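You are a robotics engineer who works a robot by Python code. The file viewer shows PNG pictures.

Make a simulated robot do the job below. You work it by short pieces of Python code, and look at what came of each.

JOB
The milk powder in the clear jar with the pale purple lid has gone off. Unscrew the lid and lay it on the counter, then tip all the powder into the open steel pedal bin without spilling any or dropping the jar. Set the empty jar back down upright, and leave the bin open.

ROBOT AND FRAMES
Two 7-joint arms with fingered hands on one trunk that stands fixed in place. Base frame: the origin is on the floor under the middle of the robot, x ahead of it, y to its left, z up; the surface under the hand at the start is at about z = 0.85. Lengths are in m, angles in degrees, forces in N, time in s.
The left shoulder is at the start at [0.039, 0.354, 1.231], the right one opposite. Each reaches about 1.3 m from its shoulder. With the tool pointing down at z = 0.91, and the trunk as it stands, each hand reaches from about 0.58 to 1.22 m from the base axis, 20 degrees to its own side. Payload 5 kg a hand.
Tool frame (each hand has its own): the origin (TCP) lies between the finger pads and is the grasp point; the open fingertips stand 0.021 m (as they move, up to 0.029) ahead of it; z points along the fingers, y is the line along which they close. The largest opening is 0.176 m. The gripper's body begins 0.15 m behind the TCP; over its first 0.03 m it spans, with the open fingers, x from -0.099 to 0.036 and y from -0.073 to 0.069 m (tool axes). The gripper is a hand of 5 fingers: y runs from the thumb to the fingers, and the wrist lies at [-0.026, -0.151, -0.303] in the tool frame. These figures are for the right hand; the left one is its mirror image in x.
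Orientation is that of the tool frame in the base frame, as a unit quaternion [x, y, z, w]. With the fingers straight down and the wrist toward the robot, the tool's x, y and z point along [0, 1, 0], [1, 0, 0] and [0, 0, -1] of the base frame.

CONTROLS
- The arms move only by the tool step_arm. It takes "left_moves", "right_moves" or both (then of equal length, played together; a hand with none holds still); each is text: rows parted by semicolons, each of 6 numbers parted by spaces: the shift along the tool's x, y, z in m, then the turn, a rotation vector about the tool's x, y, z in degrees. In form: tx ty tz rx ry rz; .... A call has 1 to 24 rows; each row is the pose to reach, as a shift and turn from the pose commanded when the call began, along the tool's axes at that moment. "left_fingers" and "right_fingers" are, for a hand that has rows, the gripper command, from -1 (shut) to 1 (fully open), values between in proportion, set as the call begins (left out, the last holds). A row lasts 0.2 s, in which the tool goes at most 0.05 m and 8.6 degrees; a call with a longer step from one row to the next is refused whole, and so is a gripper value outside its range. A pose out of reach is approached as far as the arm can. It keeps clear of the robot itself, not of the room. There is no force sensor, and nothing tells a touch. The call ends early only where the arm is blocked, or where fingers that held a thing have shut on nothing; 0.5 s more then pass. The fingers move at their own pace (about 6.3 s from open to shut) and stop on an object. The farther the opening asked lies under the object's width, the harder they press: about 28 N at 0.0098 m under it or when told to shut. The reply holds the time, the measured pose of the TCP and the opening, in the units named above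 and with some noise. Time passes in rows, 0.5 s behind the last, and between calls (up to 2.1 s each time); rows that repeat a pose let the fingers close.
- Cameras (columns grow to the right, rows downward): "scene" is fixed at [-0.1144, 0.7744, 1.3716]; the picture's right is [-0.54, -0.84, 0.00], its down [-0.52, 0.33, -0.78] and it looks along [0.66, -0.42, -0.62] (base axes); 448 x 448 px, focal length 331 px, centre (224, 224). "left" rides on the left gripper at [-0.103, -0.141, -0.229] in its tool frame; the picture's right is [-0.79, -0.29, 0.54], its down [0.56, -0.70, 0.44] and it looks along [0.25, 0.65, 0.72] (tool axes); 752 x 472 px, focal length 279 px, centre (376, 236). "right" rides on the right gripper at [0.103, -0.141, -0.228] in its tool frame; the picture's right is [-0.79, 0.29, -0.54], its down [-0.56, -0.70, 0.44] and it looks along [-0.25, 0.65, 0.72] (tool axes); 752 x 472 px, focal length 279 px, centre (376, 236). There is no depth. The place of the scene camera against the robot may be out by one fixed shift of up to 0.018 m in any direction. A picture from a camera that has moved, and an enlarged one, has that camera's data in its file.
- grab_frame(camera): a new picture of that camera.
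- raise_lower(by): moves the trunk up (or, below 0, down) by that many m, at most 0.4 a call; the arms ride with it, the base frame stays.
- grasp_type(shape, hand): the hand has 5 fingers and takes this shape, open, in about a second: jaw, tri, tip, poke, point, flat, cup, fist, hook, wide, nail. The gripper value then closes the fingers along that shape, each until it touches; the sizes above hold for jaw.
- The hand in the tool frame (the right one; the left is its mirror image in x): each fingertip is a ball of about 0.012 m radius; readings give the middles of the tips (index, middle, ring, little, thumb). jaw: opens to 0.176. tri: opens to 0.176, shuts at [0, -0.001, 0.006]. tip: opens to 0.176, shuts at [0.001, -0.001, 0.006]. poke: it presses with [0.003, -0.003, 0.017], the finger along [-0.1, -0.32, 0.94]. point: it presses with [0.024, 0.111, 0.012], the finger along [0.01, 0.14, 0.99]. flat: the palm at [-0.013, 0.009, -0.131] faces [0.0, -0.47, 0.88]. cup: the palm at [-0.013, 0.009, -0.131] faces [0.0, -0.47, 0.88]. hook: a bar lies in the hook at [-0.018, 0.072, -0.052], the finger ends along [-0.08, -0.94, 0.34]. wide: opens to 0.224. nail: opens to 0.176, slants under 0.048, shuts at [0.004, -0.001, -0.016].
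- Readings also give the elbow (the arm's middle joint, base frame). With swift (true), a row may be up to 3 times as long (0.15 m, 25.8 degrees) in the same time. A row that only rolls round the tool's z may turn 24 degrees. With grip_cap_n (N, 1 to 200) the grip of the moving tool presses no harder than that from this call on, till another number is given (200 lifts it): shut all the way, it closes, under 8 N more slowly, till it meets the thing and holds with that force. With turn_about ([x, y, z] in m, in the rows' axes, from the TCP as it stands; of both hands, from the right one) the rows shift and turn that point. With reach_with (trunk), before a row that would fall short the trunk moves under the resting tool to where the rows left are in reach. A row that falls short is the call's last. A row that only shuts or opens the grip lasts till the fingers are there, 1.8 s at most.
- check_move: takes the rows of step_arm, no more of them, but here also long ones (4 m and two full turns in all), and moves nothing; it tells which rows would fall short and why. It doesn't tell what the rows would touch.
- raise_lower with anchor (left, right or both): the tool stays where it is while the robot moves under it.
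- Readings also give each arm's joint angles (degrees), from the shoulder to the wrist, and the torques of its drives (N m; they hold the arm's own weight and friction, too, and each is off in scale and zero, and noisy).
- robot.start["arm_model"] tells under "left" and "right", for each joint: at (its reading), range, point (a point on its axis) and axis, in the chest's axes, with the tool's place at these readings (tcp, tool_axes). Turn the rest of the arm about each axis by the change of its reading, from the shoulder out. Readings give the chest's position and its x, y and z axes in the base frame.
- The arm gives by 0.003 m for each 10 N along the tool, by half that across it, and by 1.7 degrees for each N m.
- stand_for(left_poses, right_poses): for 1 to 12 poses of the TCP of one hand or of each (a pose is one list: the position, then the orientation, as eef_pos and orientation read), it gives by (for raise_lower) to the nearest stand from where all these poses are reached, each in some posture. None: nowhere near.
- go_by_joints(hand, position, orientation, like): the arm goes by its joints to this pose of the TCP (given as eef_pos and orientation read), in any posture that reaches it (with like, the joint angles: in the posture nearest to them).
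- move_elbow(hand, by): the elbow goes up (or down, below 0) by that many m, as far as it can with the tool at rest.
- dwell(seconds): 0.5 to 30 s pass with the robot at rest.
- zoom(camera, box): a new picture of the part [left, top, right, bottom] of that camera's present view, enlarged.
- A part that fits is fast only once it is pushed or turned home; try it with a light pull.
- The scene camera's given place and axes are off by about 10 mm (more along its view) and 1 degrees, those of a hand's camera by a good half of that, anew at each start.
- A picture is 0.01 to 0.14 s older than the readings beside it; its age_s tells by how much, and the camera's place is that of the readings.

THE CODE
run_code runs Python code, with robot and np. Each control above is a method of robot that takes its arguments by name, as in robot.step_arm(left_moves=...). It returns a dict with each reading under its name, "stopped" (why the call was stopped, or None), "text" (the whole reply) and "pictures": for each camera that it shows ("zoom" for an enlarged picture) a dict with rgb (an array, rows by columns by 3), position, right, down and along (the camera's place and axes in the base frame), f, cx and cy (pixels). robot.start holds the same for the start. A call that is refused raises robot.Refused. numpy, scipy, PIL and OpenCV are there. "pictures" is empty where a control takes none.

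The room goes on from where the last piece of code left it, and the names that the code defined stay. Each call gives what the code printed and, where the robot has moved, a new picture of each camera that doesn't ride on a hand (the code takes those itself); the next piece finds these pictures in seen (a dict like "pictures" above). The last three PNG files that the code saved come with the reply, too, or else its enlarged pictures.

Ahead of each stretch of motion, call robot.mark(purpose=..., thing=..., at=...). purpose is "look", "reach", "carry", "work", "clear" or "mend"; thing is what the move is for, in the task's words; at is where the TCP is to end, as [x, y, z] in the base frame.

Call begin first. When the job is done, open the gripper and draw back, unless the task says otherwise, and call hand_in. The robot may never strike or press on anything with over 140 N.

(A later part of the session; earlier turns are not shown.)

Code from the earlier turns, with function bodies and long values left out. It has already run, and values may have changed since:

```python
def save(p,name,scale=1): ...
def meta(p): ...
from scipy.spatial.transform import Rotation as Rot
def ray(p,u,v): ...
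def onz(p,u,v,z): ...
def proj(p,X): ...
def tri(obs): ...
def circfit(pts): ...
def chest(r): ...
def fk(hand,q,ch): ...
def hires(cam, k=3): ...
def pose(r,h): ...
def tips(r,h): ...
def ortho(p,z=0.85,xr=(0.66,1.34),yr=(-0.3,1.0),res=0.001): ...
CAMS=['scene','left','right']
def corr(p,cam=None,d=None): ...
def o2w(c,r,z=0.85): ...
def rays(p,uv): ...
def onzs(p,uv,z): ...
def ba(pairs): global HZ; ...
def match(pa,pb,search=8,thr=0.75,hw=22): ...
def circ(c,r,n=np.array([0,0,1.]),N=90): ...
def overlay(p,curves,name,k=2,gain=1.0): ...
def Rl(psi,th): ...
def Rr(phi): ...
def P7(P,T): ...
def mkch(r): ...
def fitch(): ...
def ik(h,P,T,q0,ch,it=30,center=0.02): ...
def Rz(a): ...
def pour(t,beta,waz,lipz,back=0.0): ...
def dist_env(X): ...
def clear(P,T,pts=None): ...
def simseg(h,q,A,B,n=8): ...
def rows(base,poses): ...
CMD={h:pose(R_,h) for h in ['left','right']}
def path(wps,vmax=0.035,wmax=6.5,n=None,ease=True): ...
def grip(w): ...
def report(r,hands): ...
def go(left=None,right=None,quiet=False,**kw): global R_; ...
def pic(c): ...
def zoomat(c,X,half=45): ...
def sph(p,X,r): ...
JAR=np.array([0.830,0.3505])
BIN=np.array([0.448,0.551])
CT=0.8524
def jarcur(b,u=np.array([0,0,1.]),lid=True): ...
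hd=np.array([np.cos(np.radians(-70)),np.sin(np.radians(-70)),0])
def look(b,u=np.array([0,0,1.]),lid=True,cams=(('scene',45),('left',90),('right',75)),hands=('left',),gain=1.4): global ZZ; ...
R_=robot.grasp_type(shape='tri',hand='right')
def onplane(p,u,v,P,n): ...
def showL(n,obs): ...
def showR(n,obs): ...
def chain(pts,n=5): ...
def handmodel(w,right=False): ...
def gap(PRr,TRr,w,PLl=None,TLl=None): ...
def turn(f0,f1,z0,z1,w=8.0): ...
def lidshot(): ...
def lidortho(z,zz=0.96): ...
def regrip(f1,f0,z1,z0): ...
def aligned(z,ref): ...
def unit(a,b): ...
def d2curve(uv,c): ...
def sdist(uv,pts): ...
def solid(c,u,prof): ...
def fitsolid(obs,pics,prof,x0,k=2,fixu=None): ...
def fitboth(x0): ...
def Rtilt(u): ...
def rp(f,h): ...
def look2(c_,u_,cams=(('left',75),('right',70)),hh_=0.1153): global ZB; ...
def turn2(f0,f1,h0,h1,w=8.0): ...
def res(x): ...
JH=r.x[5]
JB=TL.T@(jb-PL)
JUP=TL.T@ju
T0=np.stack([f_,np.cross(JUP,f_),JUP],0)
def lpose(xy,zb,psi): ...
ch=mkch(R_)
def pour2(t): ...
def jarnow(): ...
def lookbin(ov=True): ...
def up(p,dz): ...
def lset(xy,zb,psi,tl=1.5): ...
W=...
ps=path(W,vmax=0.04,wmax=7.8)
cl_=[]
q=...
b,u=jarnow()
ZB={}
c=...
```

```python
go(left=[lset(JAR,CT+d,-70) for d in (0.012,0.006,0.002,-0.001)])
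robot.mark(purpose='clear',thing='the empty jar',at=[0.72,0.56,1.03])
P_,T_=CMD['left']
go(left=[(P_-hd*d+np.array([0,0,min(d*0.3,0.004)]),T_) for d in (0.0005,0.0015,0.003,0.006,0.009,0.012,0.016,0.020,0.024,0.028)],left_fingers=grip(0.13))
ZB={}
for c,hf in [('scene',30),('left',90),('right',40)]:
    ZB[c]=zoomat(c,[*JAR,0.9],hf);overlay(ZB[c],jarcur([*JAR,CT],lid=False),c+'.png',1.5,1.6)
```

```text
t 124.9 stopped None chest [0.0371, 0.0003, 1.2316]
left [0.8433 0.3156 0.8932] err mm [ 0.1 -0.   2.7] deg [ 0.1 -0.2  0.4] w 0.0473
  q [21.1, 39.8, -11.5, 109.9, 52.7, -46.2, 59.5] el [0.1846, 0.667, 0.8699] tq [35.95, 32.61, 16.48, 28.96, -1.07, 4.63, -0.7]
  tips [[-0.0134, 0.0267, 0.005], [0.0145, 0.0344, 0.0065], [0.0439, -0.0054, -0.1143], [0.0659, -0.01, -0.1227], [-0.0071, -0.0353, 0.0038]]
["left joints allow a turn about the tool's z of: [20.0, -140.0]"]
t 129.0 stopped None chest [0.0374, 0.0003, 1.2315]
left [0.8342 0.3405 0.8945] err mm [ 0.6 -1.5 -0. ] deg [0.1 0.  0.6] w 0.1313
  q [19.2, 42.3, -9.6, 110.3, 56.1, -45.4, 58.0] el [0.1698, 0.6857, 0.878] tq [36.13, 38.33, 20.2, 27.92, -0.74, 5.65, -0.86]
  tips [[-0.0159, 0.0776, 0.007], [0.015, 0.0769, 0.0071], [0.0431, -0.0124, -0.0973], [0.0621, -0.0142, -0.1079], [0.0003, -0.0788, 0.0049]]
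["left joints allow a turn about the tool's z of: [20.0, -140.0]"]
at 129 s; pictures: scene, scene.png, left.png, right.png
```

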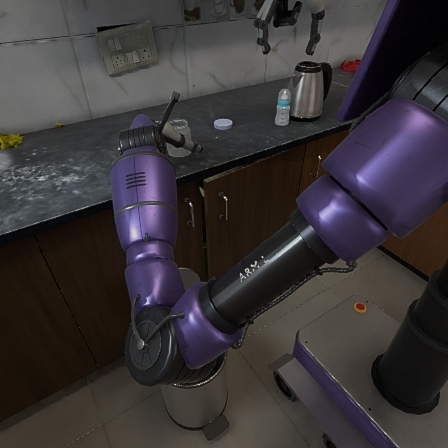

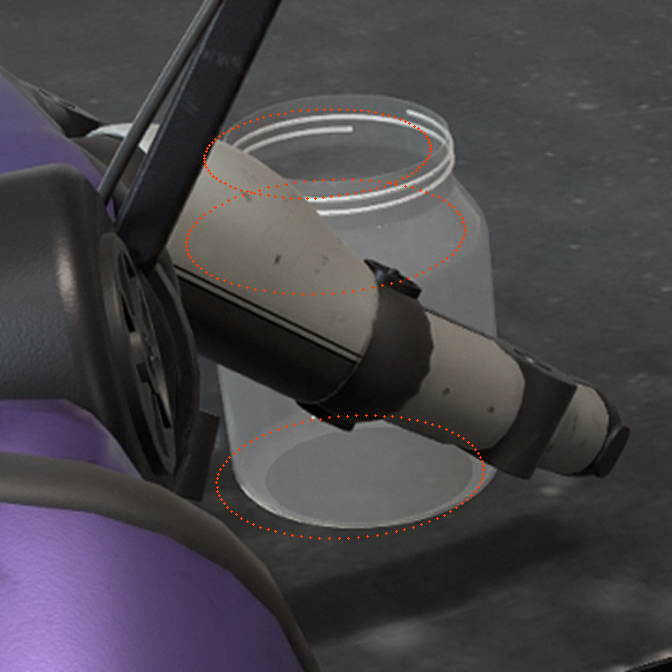

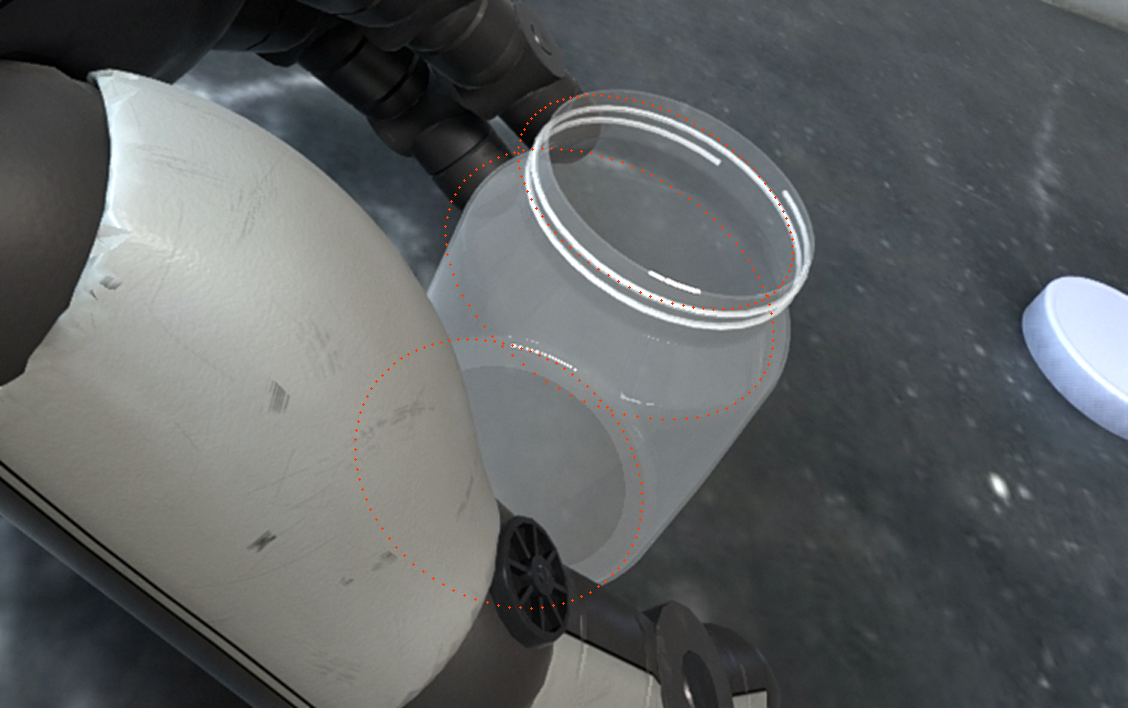

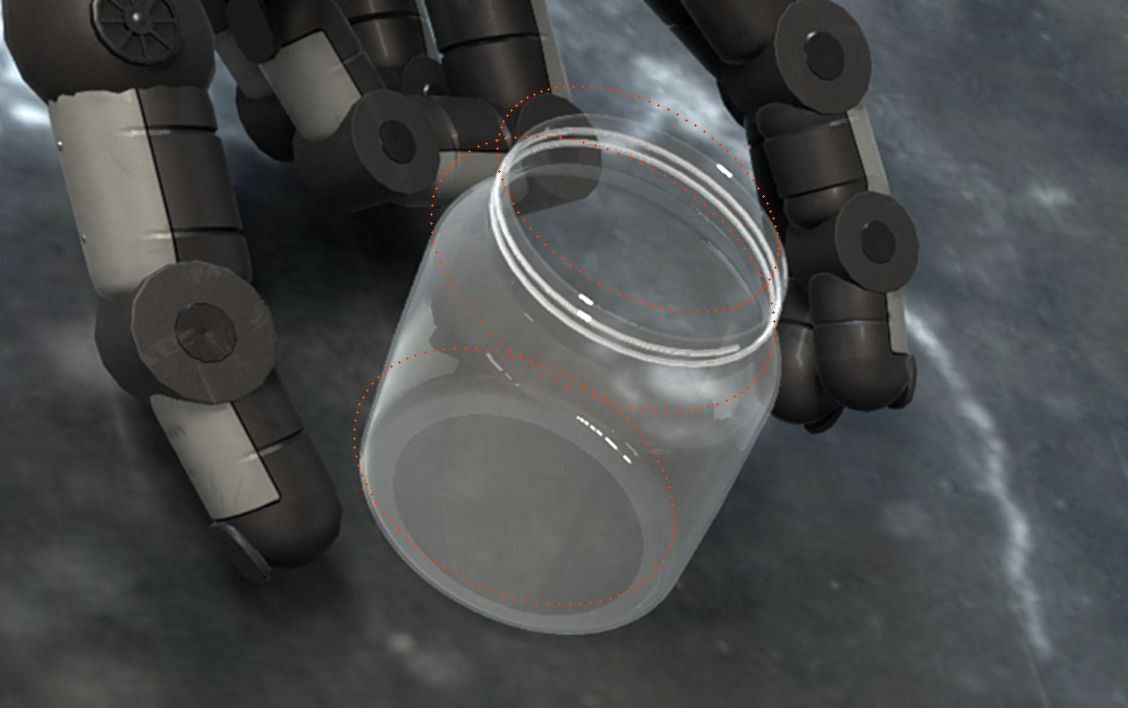

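```python
P_,T_=CMD['left']
end=(np.array([0.70,0.58,1.06]),Rl(-80,55))
ps=path([CMD['left'],(P_-hd*0.07+np.array([0,0,0.035]),T_),end],vmax=0.03)
c=robot.check_move(left_moves=rows(CMD['left'],ps))['text'];print(c);assert c.startswith('every')
robot.mark(purpose='clear',thing='the empty jar',at=end[0].tolist())
go(left=ps)
HF={c:hires(c,2) for c in CAMS}
for c in CAMS: overlay(HF[c],[],c+'.png',1,1.3)
```

```text
every row is in reach
left fingertips at the last pose, as now bent (base frame): [[0.778, 0.576, 1.063], [0.773, 0.6, 1.046], [0.671, 0.666, 1.115], [0.665, 0.688, 1.112], [0.622, 0.561, 1.056]]
t 132.1 stopped None chest [0.0374, 0.0006, 1.2312]
left [0.7007 0.577  1.0595] err mm [ 0.7 -3.  -0.5] deg [0.  0.1 0.3] w 0.1311
  q [12.2, 72.7, 14.6, 111.1, 88.1, -67.7, 40.4] el [0.0915, 0.8329, 1.0986] tq [27.88, 67.18, 23.28, 5.96, -0.92, 4.85, -0.66]
  tips [[-0.0159, 0.0776, 0.007], [0.0147, 0.0784, 0.0066], [0.0431, -0.0124, -0.0973], [0.0621, -0.0142, -0.1079], [0.0003, -0.0788, 0.0049]]
["left joints allow a turn about the tool's z of: [120.0, -170.0]"]
at 132 s; pictures: scene, scene.png, left.png, right.png
```

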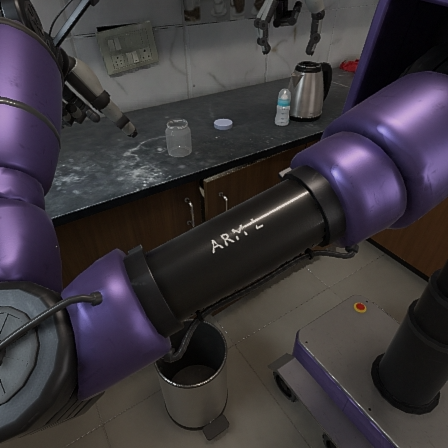

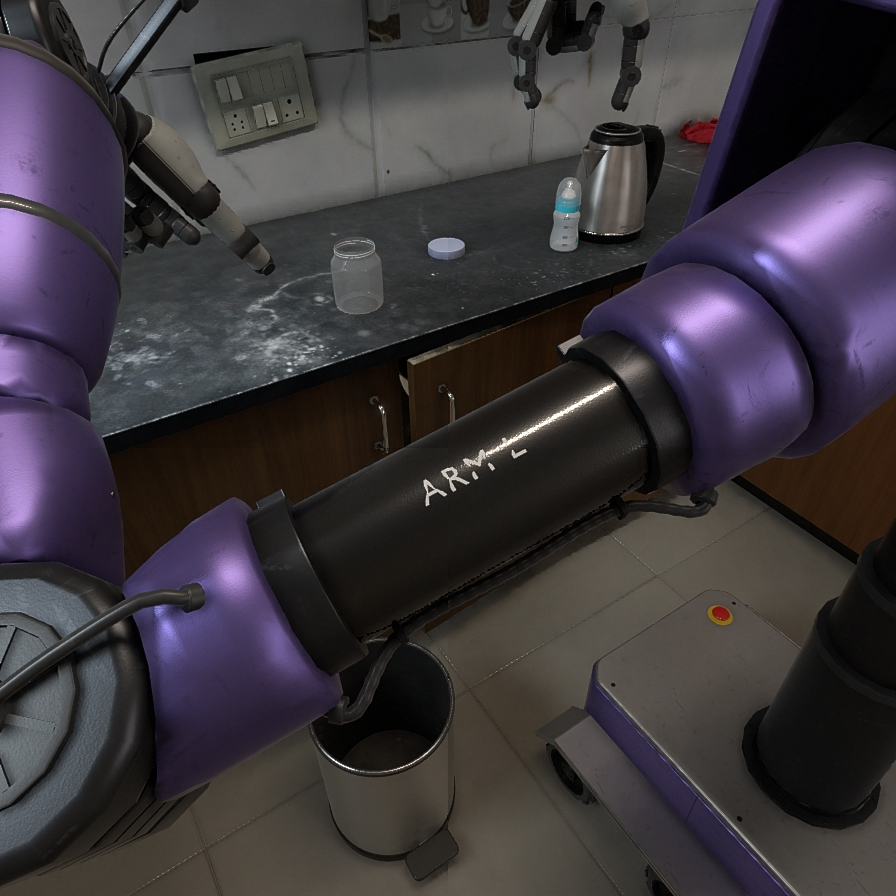

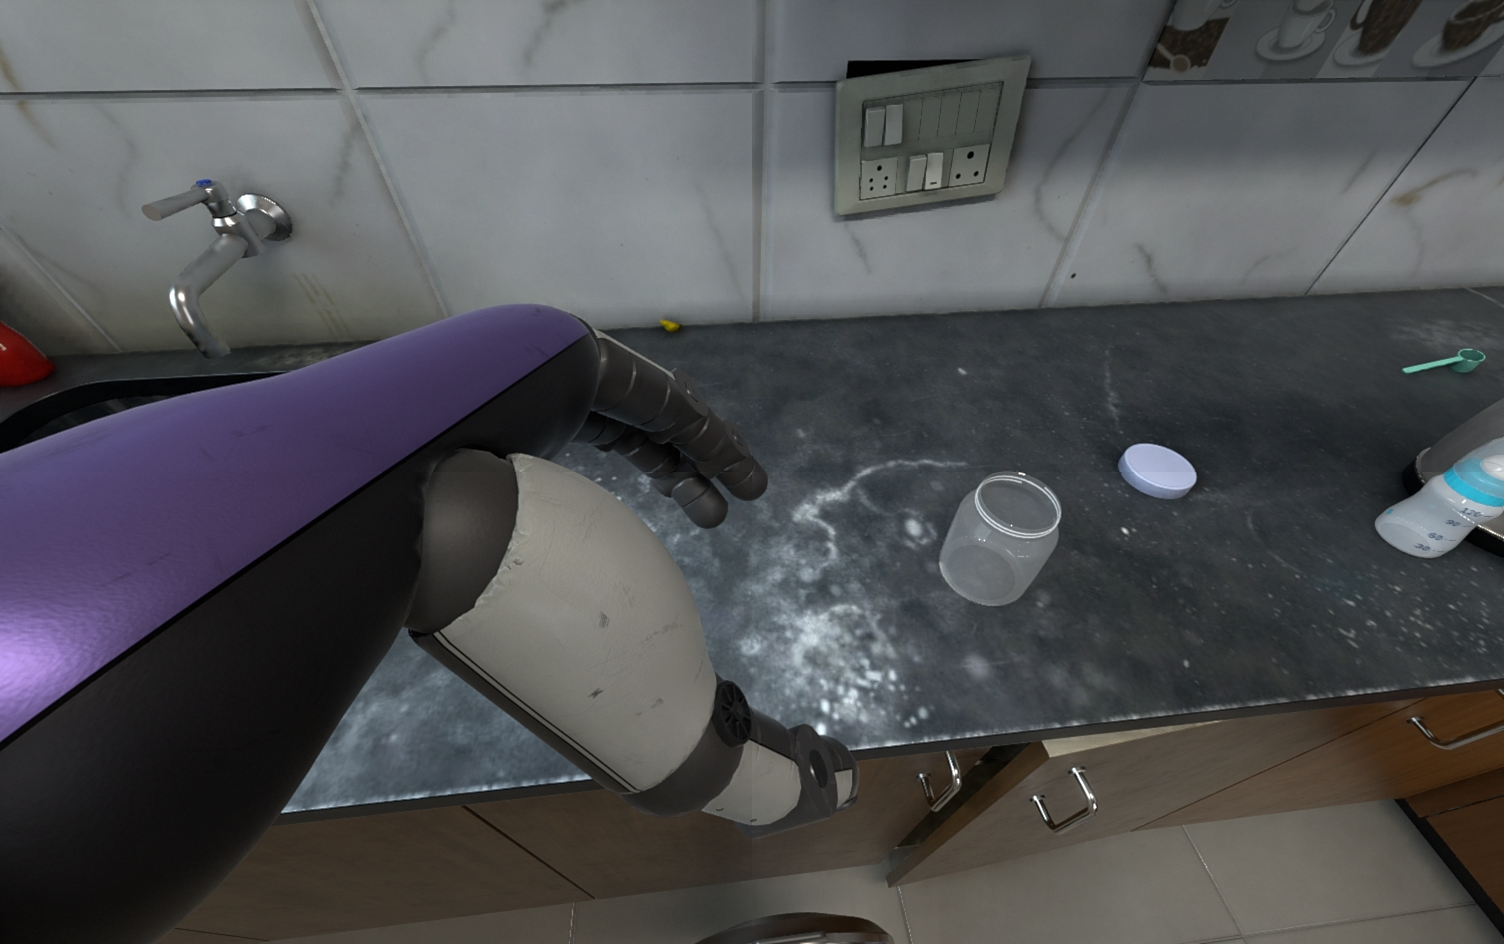

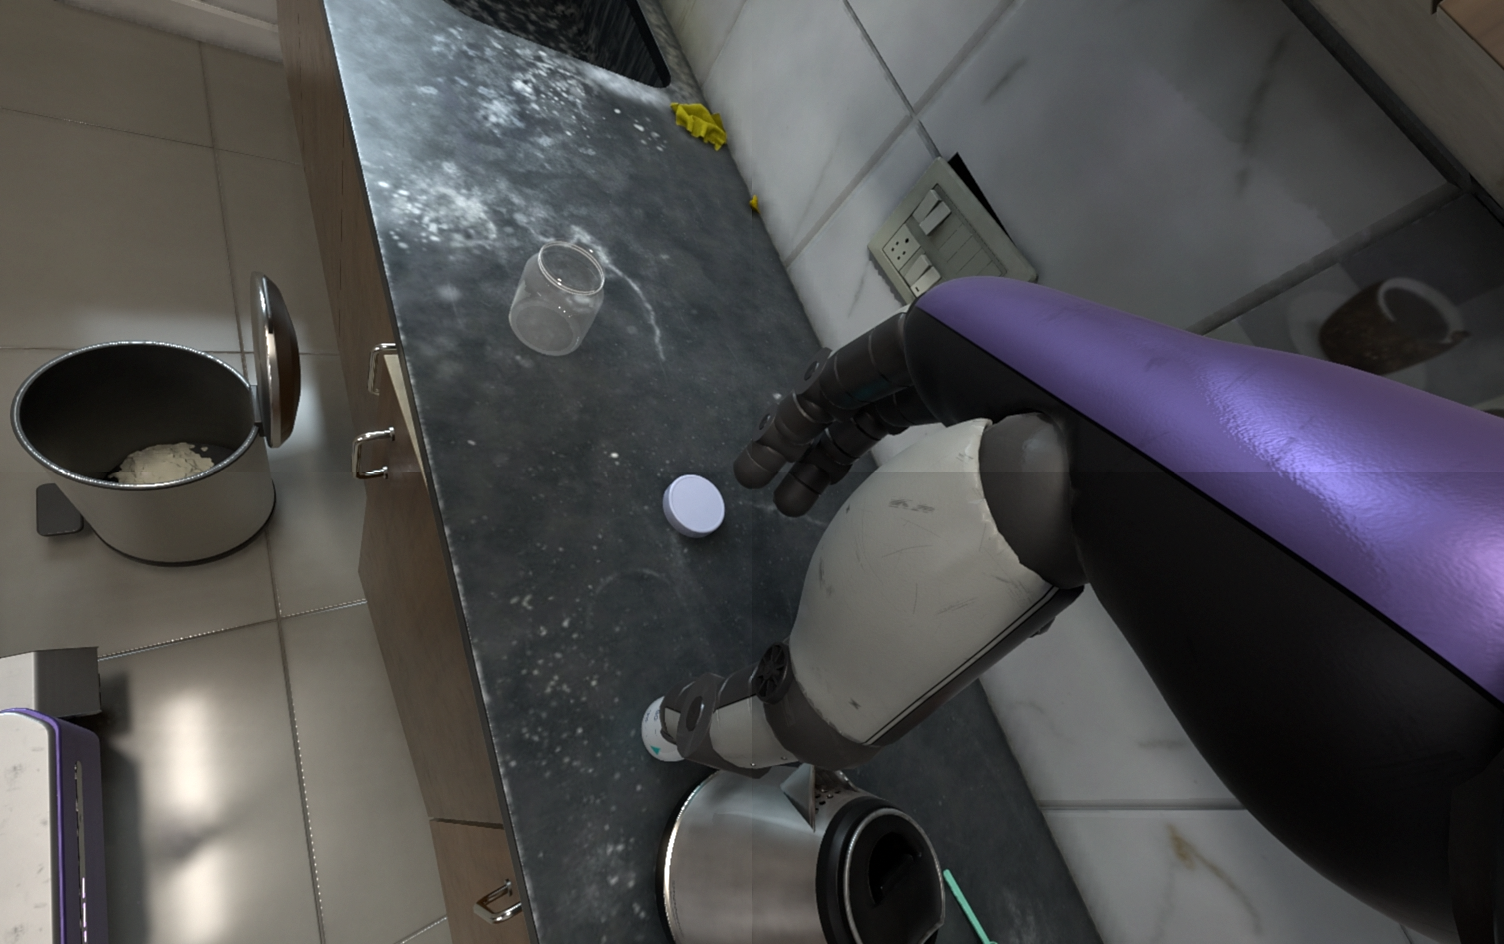

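Request:
hand_in()

```text
Handed in.
```

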